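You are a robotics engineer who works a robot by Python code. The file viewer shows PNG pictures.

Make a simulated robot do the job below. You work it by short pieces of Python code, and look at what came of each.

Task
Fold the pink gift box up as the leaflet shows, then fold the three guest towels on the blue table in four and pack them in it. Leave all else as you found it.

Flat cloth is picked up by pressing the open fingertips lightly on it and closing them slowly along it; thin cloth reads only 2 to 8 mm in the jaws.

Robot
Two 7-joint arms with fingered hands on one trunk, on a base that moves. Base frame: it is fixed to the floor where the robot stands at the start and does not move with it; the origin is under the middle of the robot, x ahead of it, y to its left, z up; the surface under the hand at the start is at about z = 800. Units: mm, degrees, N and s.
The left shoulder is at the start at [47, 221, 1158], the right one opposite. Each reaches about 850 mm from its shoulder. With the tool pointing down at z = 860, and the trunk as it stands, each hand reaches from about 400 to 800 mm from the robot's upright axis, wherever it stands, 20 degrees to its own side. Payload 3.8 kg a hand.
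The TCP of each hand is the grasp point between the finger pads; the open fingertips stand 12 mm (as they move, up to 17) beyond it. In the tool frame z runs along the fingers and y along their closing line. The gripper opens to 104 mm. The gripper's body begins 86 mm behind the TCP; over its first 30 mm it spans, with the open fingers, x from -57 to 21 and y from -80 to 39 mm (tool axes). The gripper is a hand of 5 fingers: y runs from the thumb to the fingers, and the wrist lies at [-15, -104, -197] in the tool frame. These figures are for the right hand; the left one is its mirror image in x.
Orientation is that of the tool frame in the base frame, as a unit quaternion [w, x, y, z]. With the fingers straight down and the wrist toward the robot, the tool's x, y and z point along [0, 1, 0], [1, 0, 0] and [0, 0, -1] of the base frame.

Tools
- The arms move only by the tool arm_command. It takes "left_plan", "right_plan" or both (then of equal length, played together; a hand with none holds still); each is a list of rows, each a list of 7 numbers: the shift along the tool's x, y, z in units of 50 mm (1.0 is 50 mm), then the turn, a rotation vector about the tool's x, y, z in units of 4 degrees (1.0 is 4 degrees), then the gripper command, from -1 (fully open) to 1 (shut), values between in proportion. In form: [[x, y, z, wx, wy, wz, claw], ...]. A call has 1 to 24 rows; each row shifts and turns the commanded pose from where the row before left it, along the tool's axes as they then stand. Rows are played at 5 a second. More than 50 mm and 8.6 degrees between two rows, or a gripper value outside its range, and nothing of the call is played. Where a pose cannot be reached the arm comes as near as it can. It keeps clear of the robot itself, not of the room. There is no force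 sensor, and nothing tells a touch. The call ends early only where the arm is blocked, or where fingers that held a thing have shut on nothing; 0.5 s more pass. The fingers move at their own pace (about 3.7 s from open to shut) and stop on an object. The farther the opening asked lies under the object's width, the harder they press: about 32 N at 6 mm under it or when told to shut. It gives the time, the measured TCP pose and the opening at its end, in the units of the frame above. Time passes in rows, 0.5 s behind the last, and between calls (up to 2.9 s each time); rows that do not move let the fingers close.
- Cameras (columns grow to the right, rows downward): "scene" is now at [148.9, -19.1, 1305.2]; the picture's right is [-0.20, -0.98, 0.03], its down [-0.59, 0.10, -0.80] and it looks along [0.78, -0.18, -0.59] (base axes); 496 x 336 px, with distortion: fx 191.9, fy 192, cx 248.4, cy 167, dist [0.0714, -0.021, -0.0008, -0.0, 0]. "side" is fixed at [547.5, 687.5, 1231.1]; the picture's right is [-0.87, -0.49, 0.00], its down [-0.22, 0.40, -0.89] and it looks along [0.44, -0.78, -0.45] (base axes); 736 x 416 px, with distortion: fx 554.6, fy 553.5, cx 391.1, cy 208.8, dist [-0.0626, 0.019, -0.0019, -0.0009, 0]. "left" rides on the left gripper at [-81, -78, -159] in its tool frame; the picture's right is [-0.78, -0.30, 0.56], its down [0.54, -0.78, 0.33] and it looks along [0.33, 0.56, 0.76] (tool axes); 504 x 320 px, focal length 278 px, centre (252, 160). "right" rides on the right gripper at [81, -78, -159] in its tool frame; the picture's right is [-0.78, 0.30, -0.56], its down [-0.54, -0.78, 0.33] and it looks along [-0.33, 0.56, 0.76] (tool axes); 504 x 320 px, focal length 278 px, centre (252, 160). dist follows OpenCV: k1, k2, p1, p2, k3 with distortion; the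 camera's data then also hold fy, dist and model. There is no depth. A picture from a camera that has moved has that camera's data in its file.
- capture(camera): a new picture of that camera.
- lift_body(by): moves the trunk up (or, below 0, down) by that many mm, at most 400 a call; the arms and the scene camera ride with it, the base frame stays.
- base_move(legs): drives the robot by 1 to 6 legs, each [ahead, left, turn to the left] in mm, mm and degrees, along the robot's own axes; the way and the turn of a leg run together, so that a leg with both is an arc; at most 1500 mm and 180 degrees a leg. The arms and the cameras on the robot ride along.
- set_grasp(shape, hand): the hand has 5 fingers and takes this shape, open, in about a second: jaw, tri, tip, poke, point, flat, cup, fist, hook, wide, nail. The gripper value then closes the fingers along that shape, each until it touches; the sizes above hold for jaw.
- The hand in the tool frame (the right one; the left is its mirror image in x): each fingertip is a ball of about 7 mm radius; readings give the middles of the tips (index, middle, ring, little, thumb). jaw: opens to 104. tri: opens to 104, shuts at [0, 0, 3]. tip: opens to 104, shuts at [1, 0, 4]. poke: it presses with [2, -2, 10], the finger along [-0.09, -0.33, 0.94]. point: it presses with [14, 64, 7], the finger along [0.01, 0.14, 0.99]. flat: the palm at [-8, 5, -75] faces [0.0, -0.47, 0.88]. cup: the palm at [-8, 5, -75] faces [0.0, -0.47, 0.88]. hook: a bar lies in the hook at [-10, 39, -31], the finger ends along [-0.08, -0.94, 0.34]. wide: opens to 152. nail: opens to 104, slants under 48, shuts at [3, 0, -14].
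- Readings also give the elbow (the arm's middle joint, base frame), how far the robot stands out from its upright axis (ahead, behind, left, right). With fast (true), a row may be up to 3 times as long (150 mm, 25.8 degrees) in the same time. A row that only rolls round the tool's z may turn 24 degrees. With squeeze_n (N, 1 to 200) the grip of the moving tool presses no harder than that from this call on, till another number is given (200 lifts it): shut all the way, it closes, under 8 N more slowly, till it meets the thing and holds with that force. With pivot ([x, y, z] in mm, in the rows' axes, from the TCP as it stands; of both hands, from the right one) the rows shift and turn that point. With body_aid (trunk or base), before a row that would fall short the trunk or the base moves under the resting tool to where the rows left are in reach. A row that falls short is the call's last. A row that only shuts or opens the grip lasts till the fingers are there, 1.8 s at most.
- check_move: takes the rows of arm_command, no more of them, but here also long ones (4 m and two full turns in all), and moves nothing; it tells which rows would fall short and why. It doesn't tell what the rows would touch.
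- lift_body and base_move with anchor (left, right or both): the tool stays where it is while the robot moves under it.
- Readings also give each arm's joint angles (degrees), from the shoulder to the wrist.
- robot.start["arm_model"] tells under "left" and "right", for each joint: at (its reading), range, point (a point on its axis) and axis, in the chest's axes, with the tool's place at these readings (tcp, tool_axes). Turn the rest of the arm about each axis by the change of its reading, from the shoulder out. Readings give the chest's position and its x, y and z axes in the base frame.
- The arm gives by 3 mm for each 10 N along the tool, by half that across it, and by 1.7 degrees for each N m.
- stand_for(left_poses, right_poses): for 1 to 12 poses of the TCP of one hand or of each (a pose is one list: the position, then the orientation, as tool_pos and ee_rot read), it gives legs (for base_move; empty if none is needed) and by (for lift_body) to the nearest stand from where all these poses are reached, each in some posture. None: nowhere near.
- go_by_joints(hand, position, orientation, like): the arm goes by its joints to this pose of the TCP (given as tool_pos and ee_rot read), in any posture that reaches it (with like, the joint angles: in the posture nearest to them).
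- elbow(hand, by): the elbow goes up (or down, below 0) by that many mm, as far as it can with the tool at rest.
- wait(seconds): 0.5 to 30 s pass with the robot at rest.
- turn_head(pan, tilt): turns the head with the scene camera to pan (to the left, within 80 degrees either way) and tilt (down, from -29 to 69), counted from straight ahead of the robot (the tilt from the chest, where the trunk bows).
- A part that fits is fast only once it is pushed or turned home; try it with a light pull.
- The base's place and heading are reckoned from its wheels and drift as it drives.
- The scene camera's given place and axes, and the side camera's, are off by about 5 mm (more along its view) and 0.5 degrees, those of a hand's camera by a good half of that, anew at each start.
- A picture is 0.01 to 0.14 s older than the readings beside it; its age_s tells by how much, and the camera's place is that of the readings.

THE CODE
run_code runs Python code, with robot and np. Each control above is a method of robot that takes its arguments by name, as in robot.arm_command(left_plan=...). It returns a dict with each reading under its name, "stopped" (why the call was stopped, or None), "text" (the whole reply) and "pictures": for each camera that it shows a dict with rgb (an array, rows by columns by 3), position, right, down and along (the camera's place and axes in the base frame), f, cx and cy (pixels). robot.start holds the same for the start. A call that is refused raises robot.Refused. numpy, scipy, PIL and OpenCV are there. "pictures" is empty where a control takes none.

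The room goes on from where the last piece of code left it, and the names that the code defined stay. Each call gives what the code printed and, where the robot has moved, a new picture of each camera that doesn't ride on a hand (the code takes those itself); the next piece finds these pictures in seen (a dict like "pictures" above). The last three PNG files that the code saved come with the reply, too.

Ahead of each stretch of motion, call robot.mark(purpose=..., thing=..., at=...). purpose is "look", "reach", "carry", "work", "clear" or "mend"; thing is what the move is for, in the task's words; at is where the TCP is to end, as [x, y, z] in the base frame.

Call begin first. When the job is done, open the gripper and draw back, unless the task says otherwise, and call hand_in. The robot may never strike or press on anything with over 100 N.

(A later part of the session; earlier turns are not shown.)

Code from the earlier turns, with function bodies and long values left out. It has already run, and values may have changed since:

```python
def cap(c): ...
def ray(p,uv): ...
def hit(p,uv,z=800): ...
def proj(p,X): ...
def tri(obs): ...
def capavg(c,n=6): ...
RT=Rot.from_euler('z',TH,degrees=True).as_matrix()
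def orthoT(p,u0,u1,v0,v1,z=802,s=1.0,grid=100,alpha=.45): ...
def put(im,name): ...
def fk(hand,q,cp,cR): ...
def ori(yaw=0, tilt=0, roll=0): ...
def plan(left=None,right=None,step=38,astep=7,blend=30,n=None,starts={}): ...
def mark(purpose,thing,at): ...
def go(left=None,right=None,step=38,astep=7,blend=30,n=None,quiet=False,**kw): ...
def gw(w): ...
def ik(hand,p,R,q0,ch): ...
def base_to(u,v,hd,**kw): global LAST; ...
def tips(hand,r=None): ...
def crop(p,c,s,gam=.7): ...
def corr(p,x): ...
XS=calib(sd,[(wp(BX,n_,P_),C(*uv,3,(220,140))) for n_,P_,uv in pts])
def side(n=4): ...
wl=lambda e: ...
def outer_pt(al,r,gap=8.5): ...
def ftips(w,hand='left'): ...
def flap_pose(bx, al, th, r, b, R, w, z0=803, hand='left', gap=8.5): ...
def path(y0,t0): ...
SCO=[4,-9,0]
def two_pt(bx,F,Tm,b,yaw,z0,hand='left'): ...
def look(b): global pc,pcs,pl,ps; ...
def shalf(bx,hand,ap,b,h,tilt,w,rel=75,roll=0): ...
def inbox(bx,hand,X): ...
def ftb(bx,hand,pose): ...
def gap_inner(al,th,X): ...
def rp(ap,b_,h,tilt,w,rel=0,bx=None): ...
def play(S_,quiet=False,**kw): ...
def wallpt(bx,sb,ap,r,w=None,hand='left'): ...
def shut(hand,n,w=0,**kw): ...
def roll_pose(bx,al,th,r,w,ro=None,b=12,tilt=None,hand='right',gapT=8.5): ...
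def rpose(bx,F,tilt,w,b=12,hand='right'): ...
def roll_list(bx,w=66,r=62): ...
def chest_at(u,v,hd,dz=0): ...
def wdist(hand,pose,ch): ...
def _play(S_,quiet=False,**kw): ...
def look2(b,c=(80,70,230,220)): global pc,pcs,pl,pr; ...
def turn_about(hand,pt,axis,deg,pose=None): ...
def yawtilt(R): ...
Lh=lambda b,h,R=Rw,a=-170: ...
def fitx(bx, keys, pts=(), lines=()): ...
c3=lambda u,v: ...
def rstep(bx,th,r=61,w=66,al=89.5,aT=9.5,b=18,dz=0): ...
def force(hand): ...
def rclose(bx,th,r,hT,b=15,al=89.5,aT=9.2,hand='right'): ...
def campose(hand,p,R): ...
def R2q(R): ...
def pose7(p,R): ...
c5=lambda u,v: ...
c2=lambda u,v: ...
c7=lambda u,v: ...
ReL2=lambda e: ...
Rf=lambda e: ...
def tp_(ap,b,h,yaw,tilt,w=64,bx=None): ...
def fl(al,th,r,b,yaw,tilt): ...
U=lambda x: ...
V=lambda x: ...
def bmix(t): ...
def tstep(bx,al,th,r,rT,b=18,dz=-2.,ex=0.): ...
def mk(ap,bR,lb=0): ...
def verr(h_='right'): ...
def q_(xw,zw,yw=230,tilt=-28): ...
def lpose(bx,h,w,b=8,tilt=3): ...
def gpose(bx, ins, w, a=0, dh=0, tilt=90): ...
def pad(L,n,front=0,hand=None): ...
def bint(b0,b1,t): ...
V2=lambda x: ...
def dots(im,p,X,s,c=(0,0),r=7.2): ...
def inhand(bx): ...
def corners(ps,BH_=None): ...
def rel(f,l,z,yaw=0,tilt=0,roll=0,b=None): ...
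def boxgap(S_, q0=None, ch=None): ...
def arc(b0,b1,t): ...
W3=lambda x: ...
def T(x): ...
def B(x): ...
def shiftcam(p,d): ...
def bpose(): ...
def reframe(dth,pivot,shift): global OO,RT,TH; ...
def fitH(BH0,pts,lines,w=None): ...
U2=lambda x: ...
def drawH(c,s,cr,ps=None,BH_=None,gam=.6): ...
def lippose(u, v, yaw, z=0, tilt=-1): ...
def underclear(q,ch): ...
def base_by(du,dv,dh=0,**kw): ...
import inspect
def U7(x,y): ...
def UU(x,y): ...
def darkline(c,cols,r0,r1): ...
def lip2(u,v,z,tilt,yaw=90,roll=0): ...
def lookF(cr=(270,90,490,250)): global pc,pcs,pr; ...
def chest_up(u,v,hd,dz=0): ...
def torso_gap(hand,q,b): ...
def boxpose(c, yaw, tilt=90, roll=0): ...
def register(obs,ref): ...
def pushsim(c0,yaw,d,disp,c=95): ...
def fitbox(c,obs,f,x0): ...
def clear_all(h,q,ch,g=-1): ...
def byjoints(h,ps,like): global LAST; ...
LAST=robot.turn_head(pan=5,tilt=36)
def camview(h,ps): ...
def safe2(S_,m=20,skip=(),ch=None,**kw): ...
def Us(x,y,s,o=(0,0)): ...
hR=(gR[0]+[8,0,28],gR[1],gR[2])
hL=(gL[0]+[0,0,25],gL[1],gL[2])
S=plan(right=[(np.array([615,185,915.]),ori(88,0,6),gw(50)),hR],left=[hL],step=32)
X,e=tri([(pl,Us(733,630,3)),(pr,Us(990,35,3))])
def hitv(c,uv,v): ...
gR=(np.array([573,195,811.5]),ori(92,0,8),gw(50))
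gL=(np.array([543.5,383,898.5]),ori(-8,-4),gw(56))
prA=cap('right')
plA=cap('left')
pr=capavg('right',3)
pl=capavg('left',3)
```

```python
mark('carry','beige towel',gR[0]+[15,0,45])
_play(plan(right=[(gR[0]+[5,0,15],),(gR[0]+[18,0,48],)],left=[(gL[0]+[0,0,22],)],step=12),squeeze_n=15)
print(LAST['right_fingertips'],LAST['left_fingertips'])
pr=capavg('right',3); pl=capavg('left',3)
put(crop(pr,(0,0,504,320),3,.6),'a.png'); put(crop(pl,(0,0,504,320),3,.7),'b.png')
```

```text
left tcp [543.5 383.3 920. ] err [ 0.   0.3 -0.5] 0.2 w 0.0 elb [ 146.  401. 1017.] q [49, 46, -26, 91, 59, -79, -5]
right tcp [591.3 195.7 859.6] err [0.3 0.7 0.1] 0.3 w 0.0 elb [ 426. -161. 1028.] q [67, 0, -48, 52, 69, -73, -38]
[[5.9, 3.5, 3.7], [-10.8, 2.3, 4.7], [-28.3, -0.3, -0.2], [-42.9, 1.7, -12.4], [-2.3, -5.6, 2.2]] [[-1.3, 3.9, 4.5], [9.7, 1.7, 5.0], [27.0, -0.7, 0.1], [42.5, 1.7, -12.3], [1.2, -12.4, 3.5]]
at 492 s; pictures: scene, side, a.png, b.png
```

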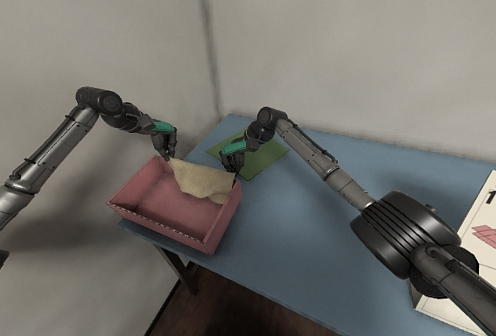

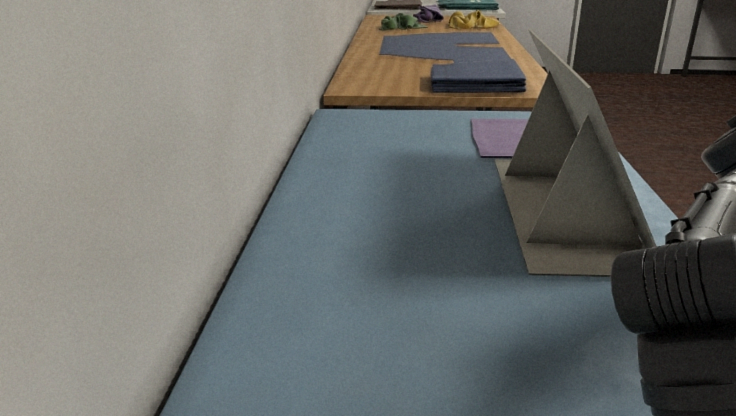

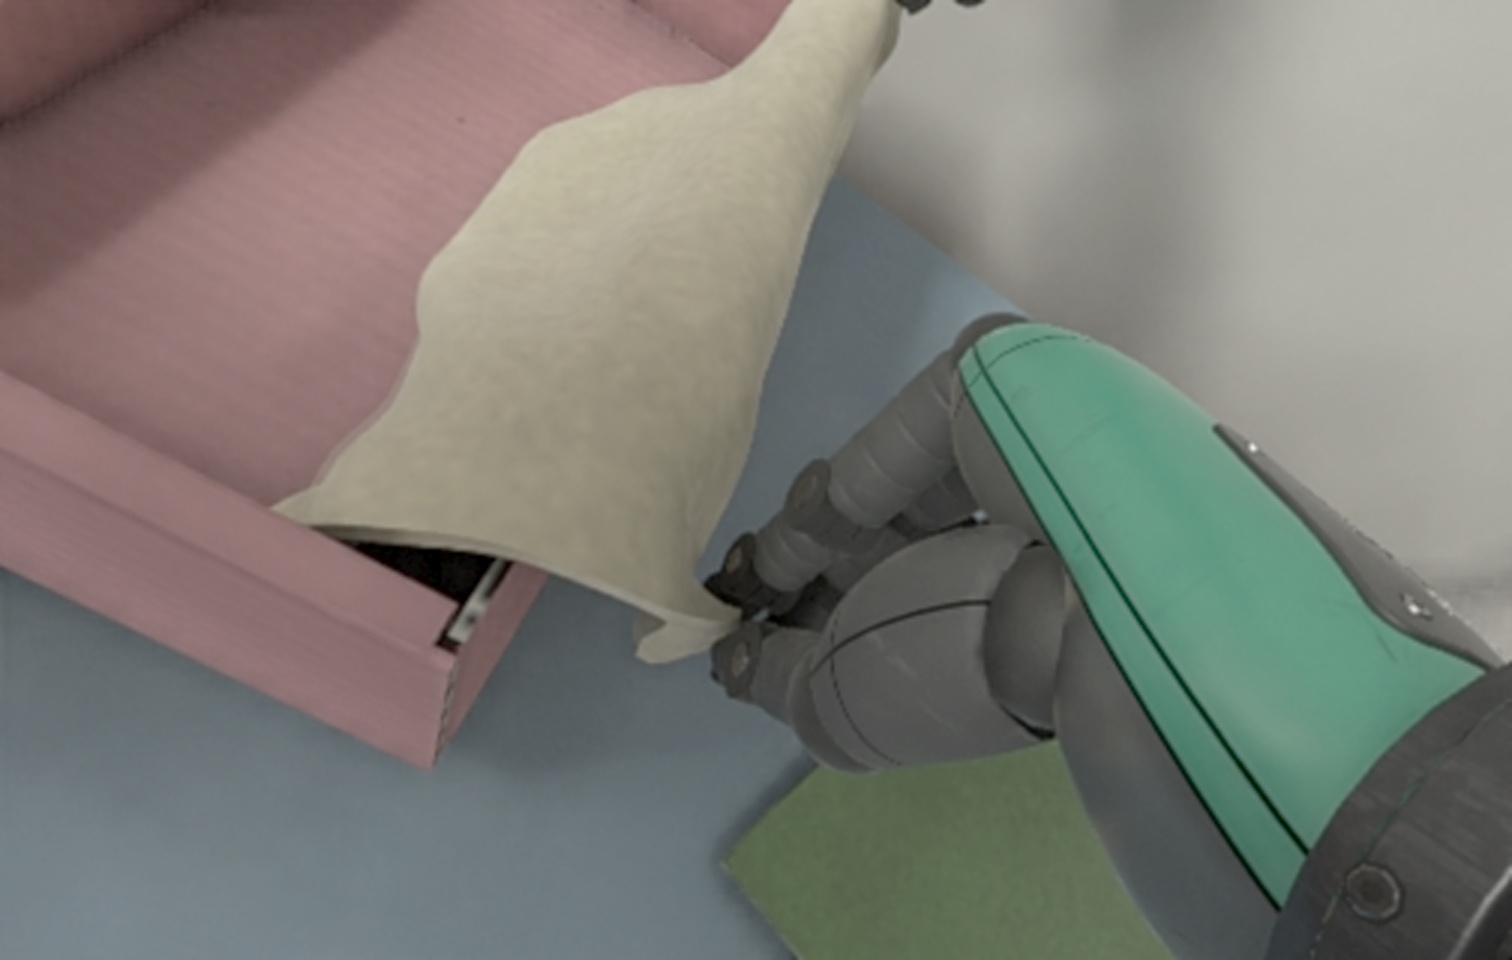

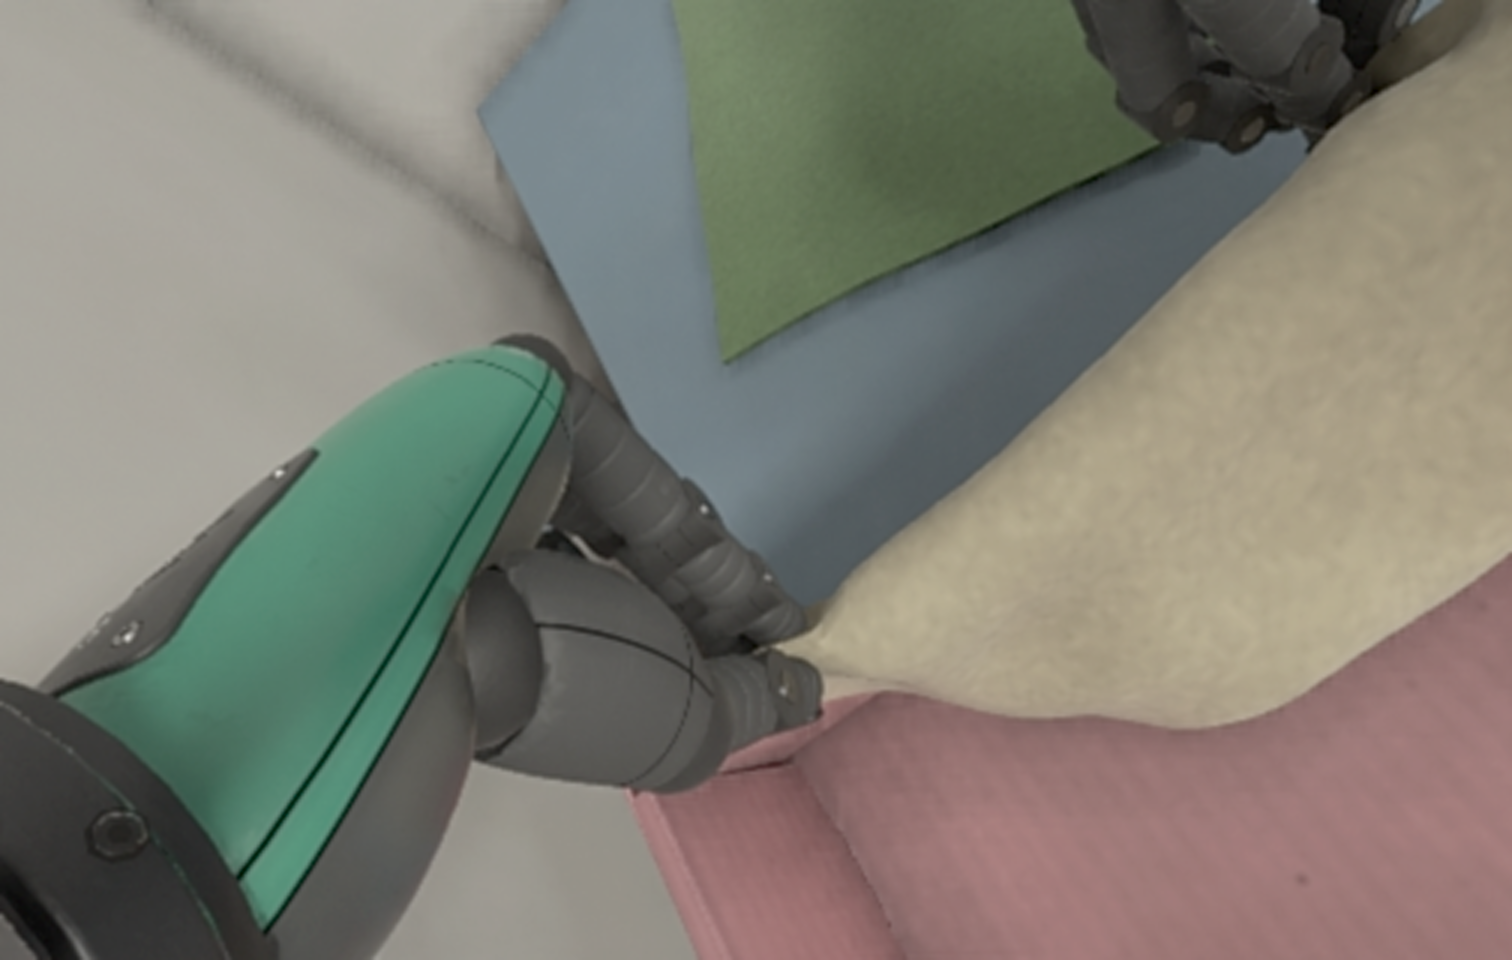

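```python
WL=[([541,380,975],ori(-6,5)),([536,375,1050],ori(-6,17)),([530,365,1152],ori(-10,32))]
WR=[([575,180,950],ori(82,4,5)),([548,170,1045],ori(64,16)),([530,160,1152],ori(45,30))]
S=plan(left=WL,right=WR,step=24,astep=5)
print([round(np.linalg.norm(a[0]-b[0])) for a,b in zip(S['left'],S['right'])])
mark('carry','beige towel',WR[-1][0])
safe2(S,skip=('box',),squeeze_n=15)
print(LAST['right_fingertips'],LAST['left_fingertips'])
pr=capavg('right',3); pl=capavg('left',3); pc=capavg('scene',4); pcs=shiftcam(pc,SCO)
put(np.vstack([crop(pl,(0,0,504,320),2,.7),crop(pr,(0,0,504,320),2,.7)]),'a.png'); put(crop(pc,(40,0,340,270),4),'b.png')
```

```text
[203, 204, 205, 205, 205, 205, 205, 205, 205, 205, 205, 205, 205, 205, 205]
15 rows {'left box': 33, 'left wall': 30, 'right box': 24, 'right stand': 58} {'left': [45, 53, -2, 111, 71, -67, -1], 'right': [70, 12, -45, 118, 24, -89, 38]}
left tcp [ 531.   364.6 1152.3] err [ 1.  -0.4  0.3] 0.3 w 0.0 elb [ 107.  422. 1035.] q [45, 53, -2, 111, 71, -67, -1]
right tcp [ 529.9  160.5 1151.8] err [-0.1  0.5 -0.2] 0.1 w 0.0 elb [ 451. -219. 1046.] q [70, 12, -46, 118, 24, -88, 40]
[[5.9, 3.5, 3.7], [-10.8, 2.3, 4.7], [-28.3, -0.3, -0.2], [-42.9, 1.7, -12.4], [-3.3, -6.3, 2.9]] [[-2.2, 4.1, 3.4], [10.4, 3.9, 4.7], [27.0, -0.7, 0.1], [42.5, 1.7, -12.3], [0.9, -10.4, 4.3]]
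at 496 s; pictures: scene, side, a.png, b.png
```

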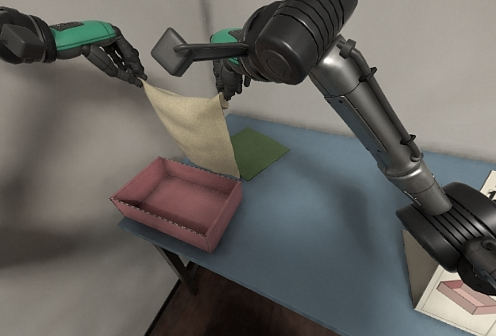

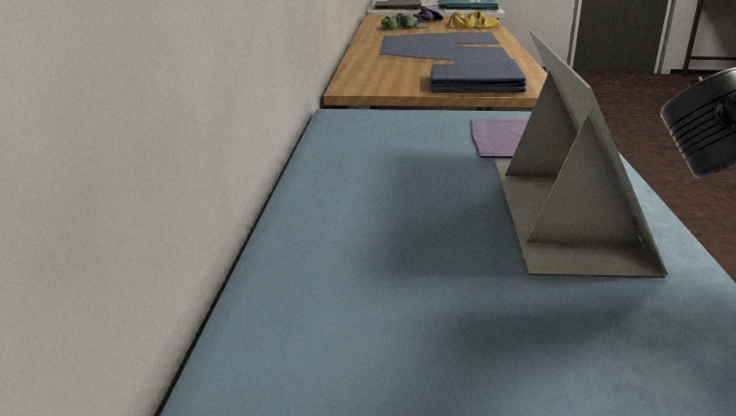

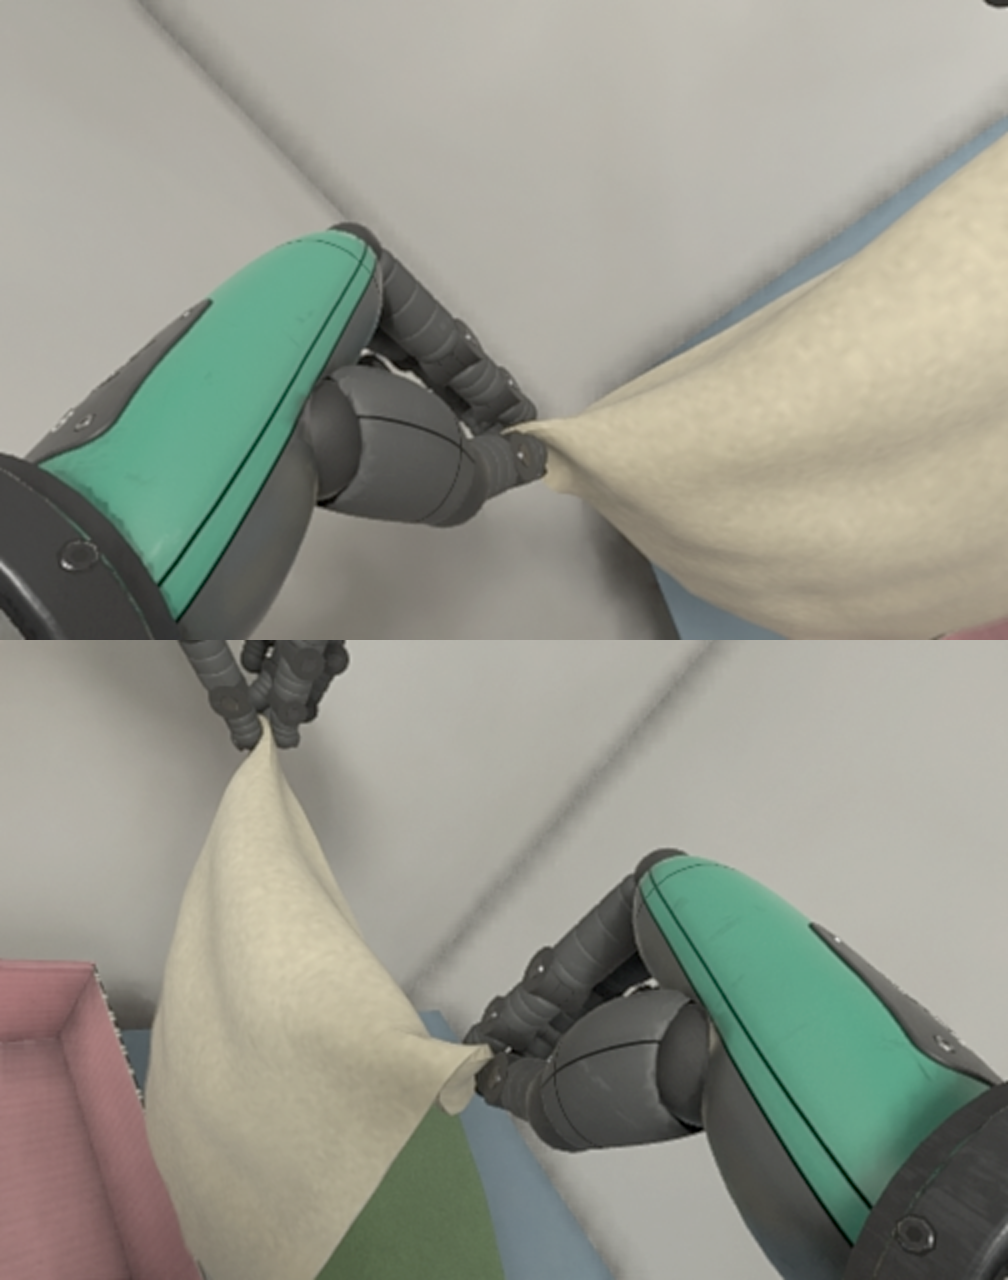

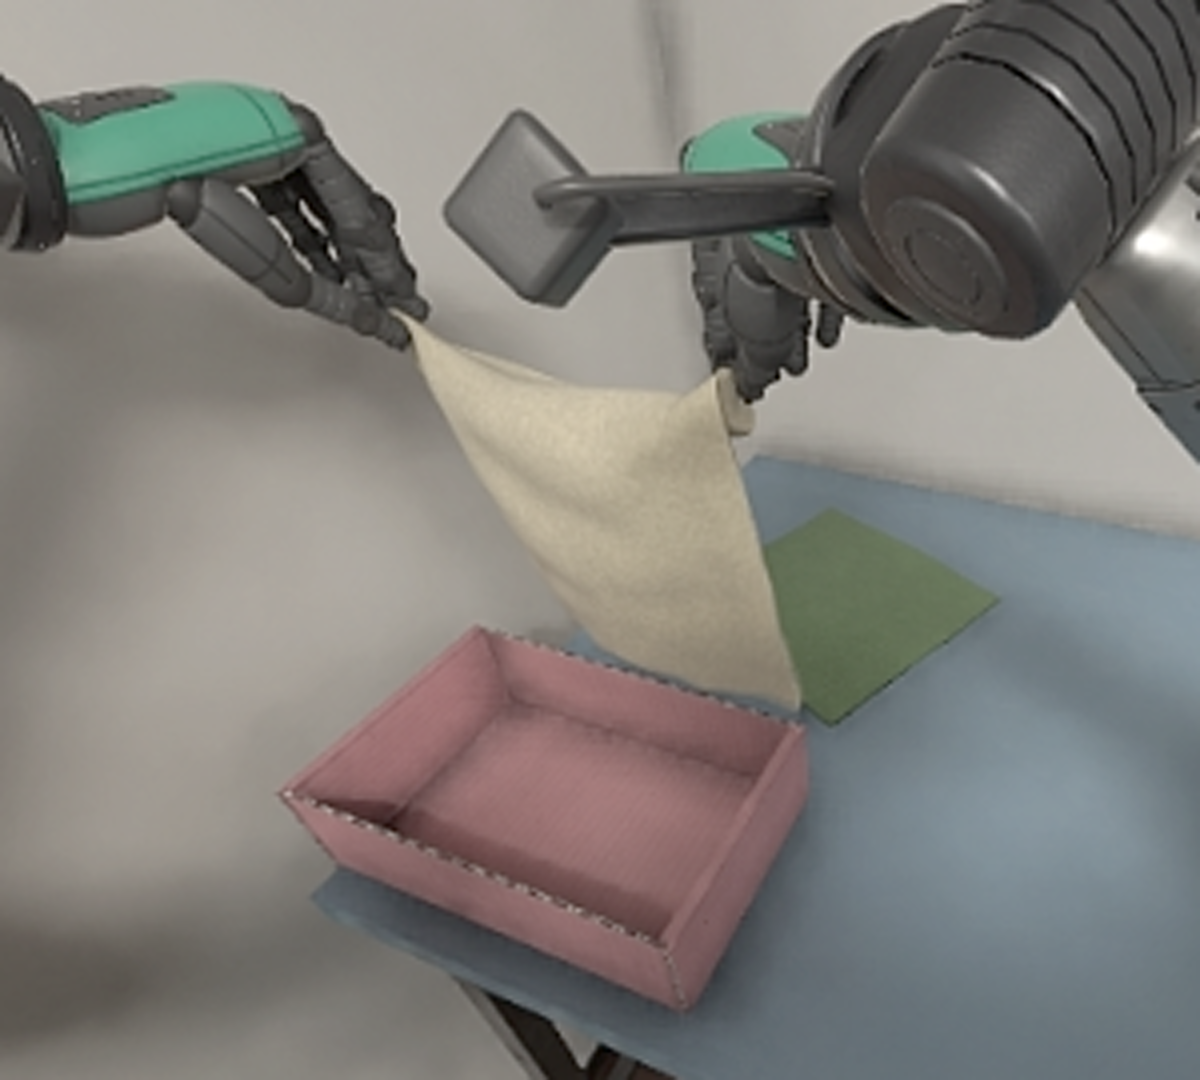

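```python
b4=(20,0,0); ch4=chest_at(*b4)
qs={h:np.array(LAST[h+'_joint angles'],float) for h in ('left','right')}
for t in (0,.5,1):
    bb=np.array(bpose())*(1-t)+np.array(b4)*t
    print(t,[(h,fk(h,qs[h],*chest_at(*bb))[0].round().tolist(),clear_all(h,qs[h],chest_at(*bb),1)) for h in qs])
for L_,R_ in ((([700,78,1130],ori(-15,30)),([700,-140,1140],ori(25,30))),(([690,78,1040],ori(-15,25)),([690,-140,1050],ori(25,25))),(([520,78,880],ori(-15,5)),([520,-140,890],ori(25,5))),(([670,78,820],ori(-15,20)),([682,-140,820],ori(15,20))),(([622,85,812],ori(-90,0)),([560,-140,950],ori(20,10)))):
    for h,ps in (('left',L_),('right',R_)):
        qs[h],e=ik(h,np.array(ps[0],float),ps[1],qs[h],ch4); print(h,ps[0],qs[h].round(),round(e,1),clear_all(h,qs[h],ch4,1))
```

```text
0 [('left', [531.0, 365.0, 1153.0], {'box': 238, 'table': 273, 'wall': 31, 'stand': 623}), ('right', [530.0, 161.0, 1152.0], {'box': 252, 'table': 189, 'wall': 330, 'stand': 69})]
0.5 [('left', [563.0, 323.0, 1153.0], {'box': 200, 'table': 243, 'wall': 10, 'stand': 594}), ('right', [532.0, 121.0, 1152.0], {'box': 254, 'table': 189, 'wall': 369, 'stand': 105})]
1 [('left', [584.0, 274.0, 1153.0], {'box': 166, 'table': 218, 'wall': -1, 'stand': 544}), ('right', [522.0, 79.0, 1152.0], {'box': 262, 'table': 189, 'wall': 404, 'stand': 156})]
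left [700, 78, 1130] [ 71.  23. -38.  93.  29. -68.  27.] 0.0 {'box': 120, 'table': 200, 'wall': 132, 'stand': 341}
right [700, -140, 1140] [ 69.  31. -29.  91.  49. -64.   8.] 0.0 {'box': 402, 'table': 202, 'wall': 615, 'stand': 146}
left [690, 78, 1040] [ 63.  25. -40.  95.  27. -66.  29.] 0.1 {'box': 92, 'table': 167, 'wall': 124, 'stand': 311}
right [690, -140, 1050] [ 59.  33. -31.  93.  47. -61.   8.] 0.1 {'box': 349, 'table': 173, 'wall': 611, 'stand': 83}
left [520, 78, 880] [ 41.  35. -45. 119.  25. -80.  40.] 0.0 {'box': 25, 'table': 67, 'wall': 78, 'stand': 315}
right [520, -140, 890] [ 35.  47. -33. 121.  41. -71.  23.] 0.0 {'box': 268, 'table': 77, 'wall': 591, 'stand': 90}
left [670, 78, 820] [ 45.  25. -47.  86.  14. -46.  35.] 0.0 {'box': 28, 'table': 6, 'wall': 125, 'stand': 290}
right [682, -140, 820] [ 40.  29. -37.  85.  22. -43.  22.] 0.0 {'box': 228, 'table': 6, 'wall': 579, 'stand': 37}
left [622, 85, 812] [ 72.  19. -64.  47.  96. -73. -74.] 0.1 {'box': 60, 'table': -2, 'wall': 158, 'stand': 350}
right [560, -140, 950] [ 42.  42. -31. 118.  39. -75.  25.] 0.0 {'box': 280, 'table': 137, 'wall': 584, 'stand': 85}
at 496 s; pictures: none, as the robot has not moved
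```

```python
tl=rel(630,80,1140,-18,28); tr=rel(630,-137,1146,28,28)
S=plan(left=[tl],right=[tr],step=30,astep=5)
mark('carry','beige towel',[650,-137,1146])
q=safe2(S,squeeze_n=15)
qs={h:np.array(LAST[h+'_joint angles'],float) for h in ('left','right')}
b4=(20,-5,0); okk=True
for t in (0,.5,1):
    bb=np.array(bpose())*(1-t)+np.array(b4)*t; c=[clear_all(h,qs[h],chest_at(*bb),1) for h in qs]; print(t,c); okk&=min(min(a.values()) for a in c)>35
if okk:
    base_to(*b4); LAST=robot.turn_head(pan=0,tilt=33)
pr=capavg('right',3); pl=capavg('left',3); pc=capavg('scene',4); pcs=shiftcam(pc,SCO)
put(np.vstack([crop(pl,(0,0,504,320),2,.7),crop(pr,(0,0,504,320),2,.7)]),'a.png'); put(crop(pc,(0,0,496,336),3),'b.png'); put(orthoT(pcs,250,1100,-500,550,800,1.2),'c.png')
```

```text
10 rows {'left wall': 33, 'right stand': 50} {'left': [69, 27, -35, 103, 33, -76, 27], 'right': [65, 34, -25, 101, 52, -71, 9]}
left tcp [ 652.   199.2 1139.7] err [ 0.9 -0.2 -0.3] 0.4 w 0.0 elb [ 252.  343. 1049.] q [68, 26, -34, 103, 33, -76, 26]
right tcp [ 716.2   -7.3 1145.8] err [ 0.6  0.5 -0.2] 0.1 w 0.0 elb [ 444. -334. 1046.] q [65, 33, -24, 100, 51, -72, 8]
0 [{'box': 139, 'table': 206, 'wall': 109, 'stand': 424}, {'box': 336, 'table': 188, 'wall': 498, 'stand': 60}]
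0.5 [{'box': 124, 'table': 197, 'wall': 111, 'stand': 393}, {'box': 360, 'table': 188, 'wall': 566, 'stand': 122}]
1 [{'box': 114, 'table': 193, 'wall': 122, 'stand': 354}, {'box': 391, 'table': 192, 'wall': 625, 'stand': 145}]
leg [-44.   66.4] -17.3
base [15.8 -1.2  0. ] 1.1 None [670.0, 380.0, 410.0, 450.0]
left tcp [ 647.4   83.1 1140. ] err [0. 0. 0.] 0.0 w 0.0 elb [ 308.  335. 1049.] q [68, 26, -34, 103, 33, -76, 26]
right tcp [ 650.  -133.4 1146.2] err [0. 0. 0.] 0.0 w 0.0 elb [ 296. -369. 1045.] q [65, 33, -24, 101, 51, -72, 8]
at 503 s; pictures: scene, side, a.png, b.png, c.png
```

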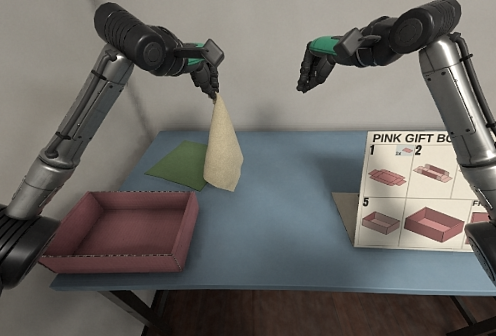

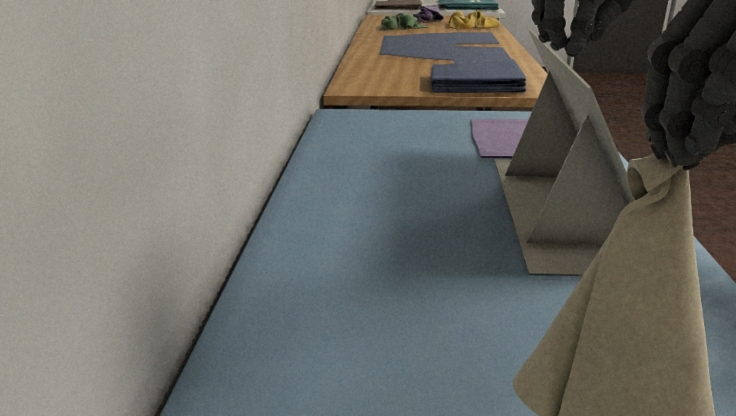

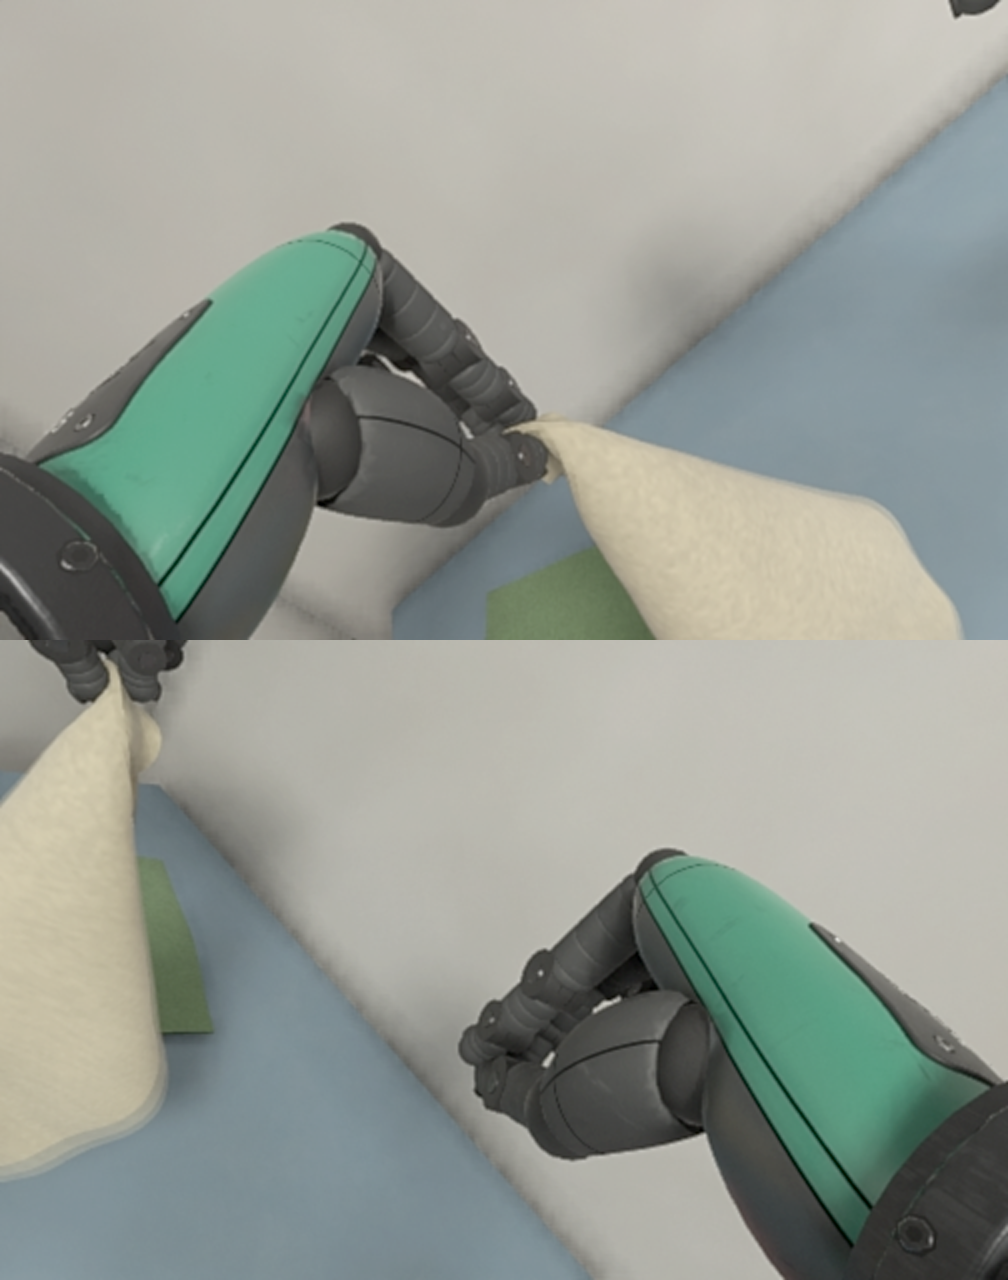

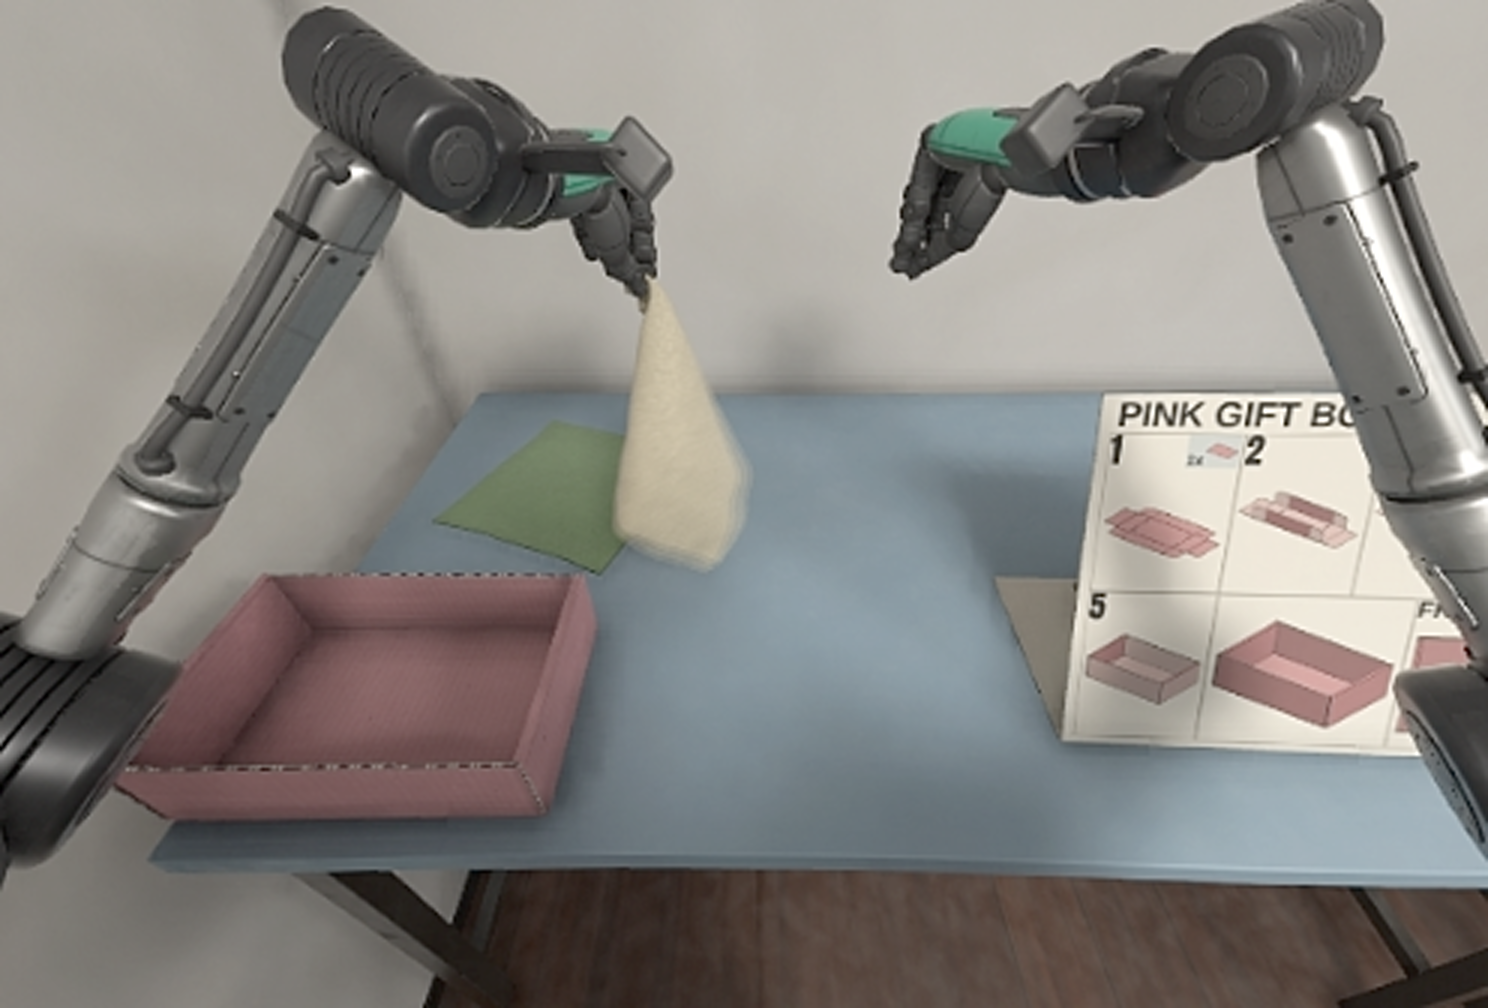

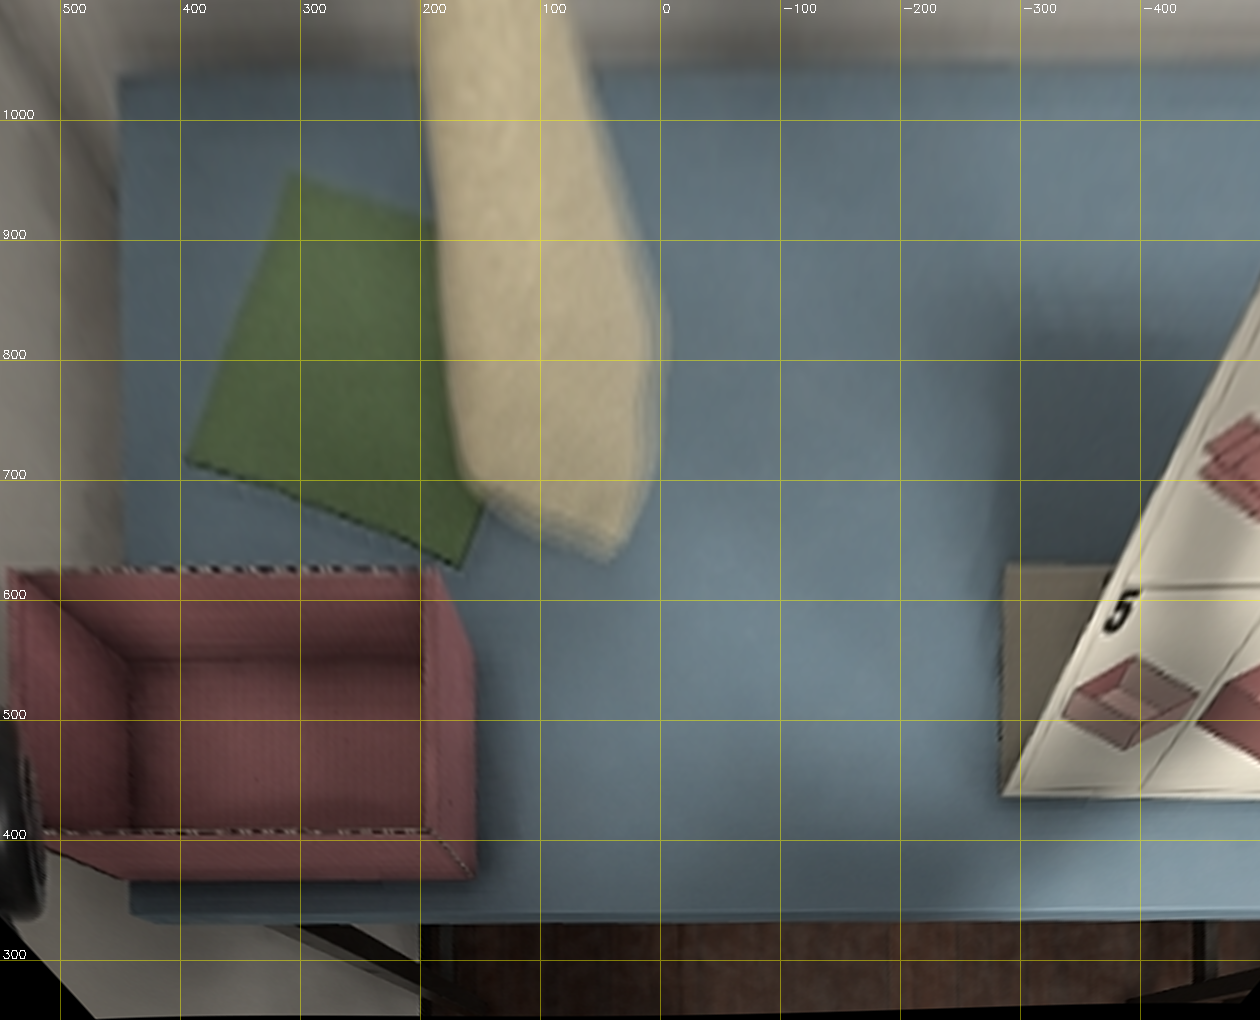

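```python
print(LAST['left_fingertips'])
ps_=side(1); pr=cap('right'); pl=cap('left'); pc=cap('scene'); pcs=shiftcam(pc,SCO)
put(crop(ps_,(436,100,736,416),3.5),'a.png'); put(crop(pc,(170,70,290,210),8),'b.png'); put(np.vstack([crop(pl,(0,0,504,320),2,.7),crop(pr,(0,0,504,320),2,.7)]),'c.png')
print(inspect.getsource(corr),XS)
```

```text
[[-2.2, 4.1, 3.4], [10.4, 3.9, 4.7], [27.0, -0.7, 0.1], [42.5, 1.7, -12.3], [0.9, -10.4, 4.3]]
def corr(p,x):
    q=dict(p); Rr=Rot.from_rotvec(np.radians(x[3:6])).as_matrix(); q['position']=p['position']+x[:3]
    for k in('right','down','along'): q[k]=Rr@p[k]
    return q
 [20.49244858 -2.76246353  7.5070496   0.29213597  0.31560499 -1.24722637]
at 506 s; pictures: a.png, b.png, c.png
```

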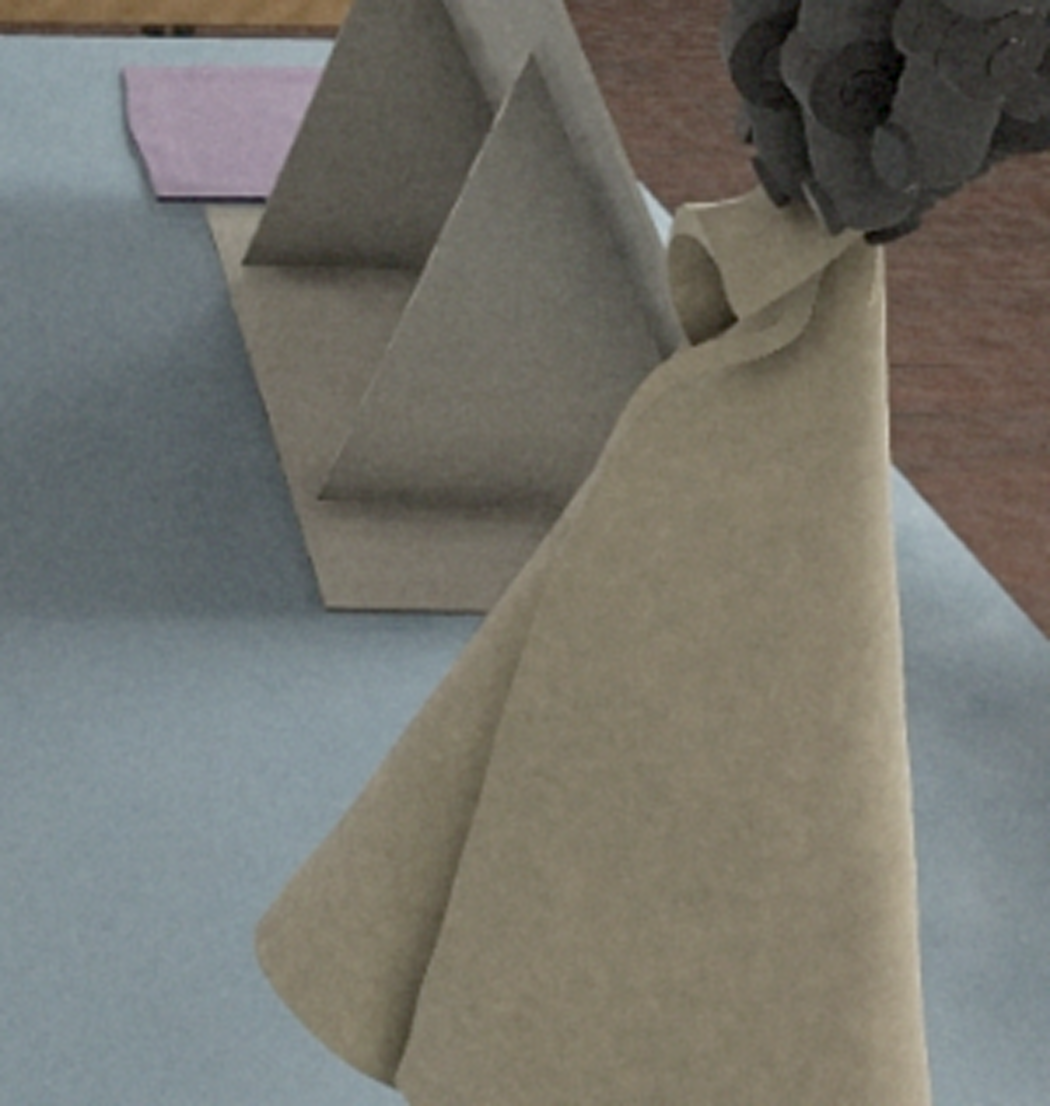

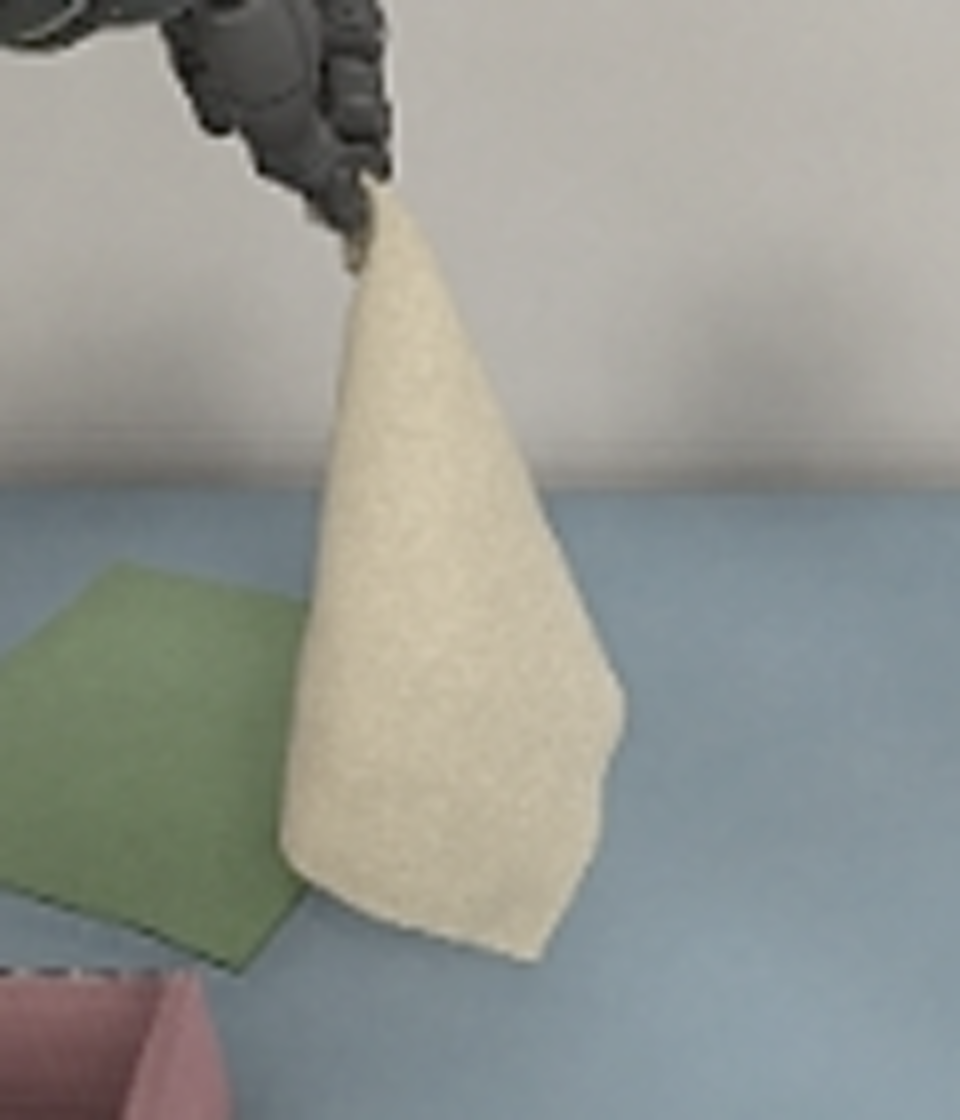

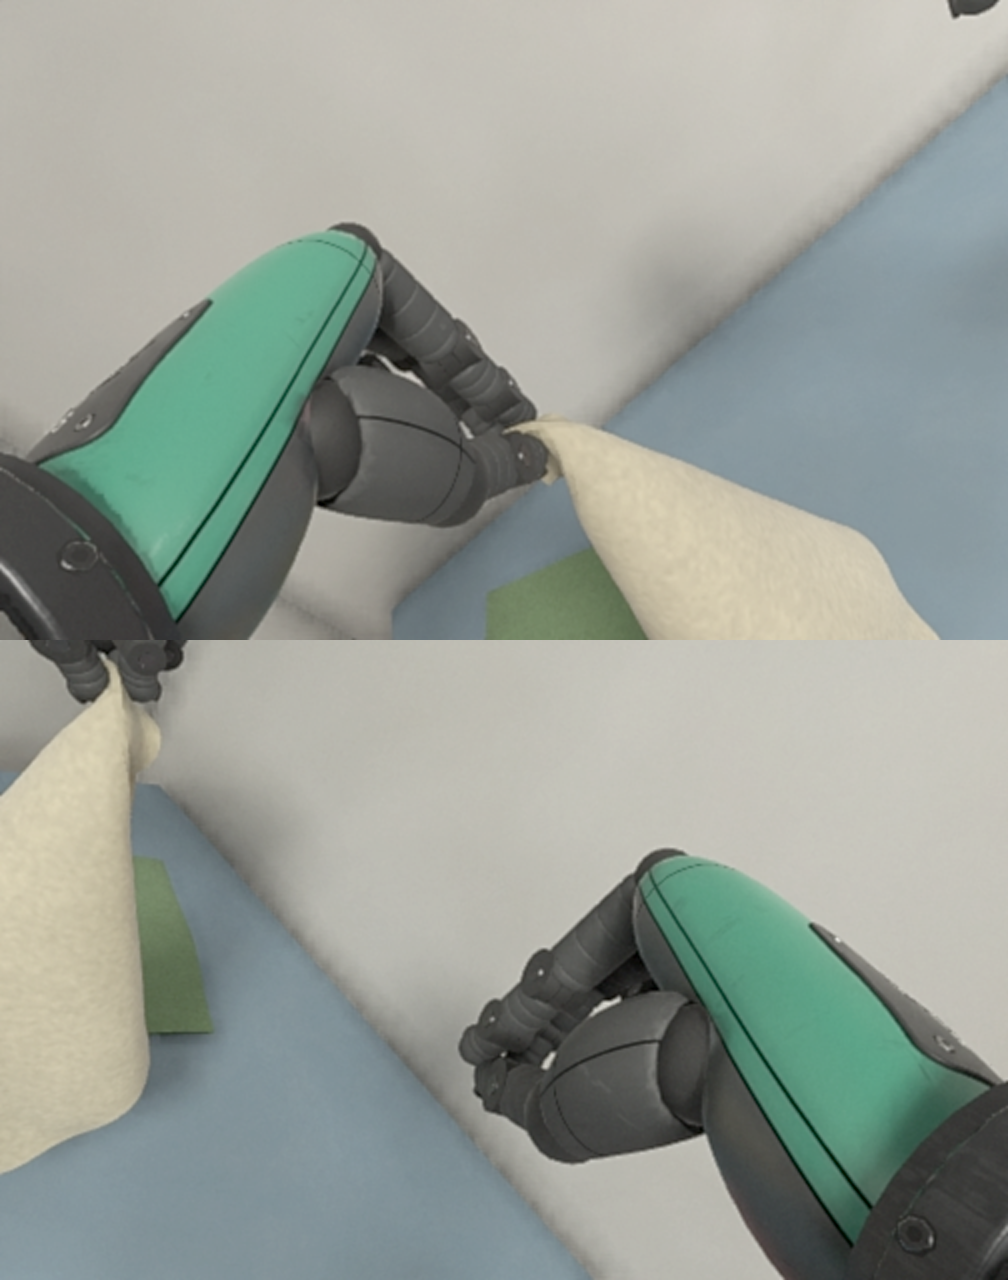

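```python
WL=[([715,125,1128],ori(-18,28)),([672,82,1092],ori(-20,26)),([450,-140,822],ori(-38,8))]
S=plan(left=WL,right=[([610,-170,1146],ori(28,28),gw(50))],step=26,astep=5,blend=15)
mark('mend','beige towel: lay it out on the table',WL[-1][0])
safe2(S,squeeze_n=15)
ps_=side(1); pr=cap('right'); pl=cap('left'); pc=capavg('scene',3); pcs=shiftcam(pc,SCO)
put(orthoT(pcs,330,830,-300,250,804,2.2,50),'a.png'); put(crop(pl,(0,0,504,320),2,.7),'b.png')
```

```text
23 rows {} {'left': [42, 11, -65, 105, 13, -70, 34], 'right': [58, 40, -18, 110, 56, -74, 10]}
left tcp [ 451.6 -140.   826.6] err [ 1.6 -0.   4.6] 0.7 w 0.0 elb [240. 251. 928.] q [43, 11, -65, 105, 13, -70, 35]
right tcp [ 610.9 -169.6 1145.6] err [ 0.9  0.4 -0.4] 0.1 w 49.3 elb [ 266. -403. 1036.] q [58, 40, -18, 110, 56, -74, 10]
at 511 s; pictures: scene, side, a.png, b.png
```

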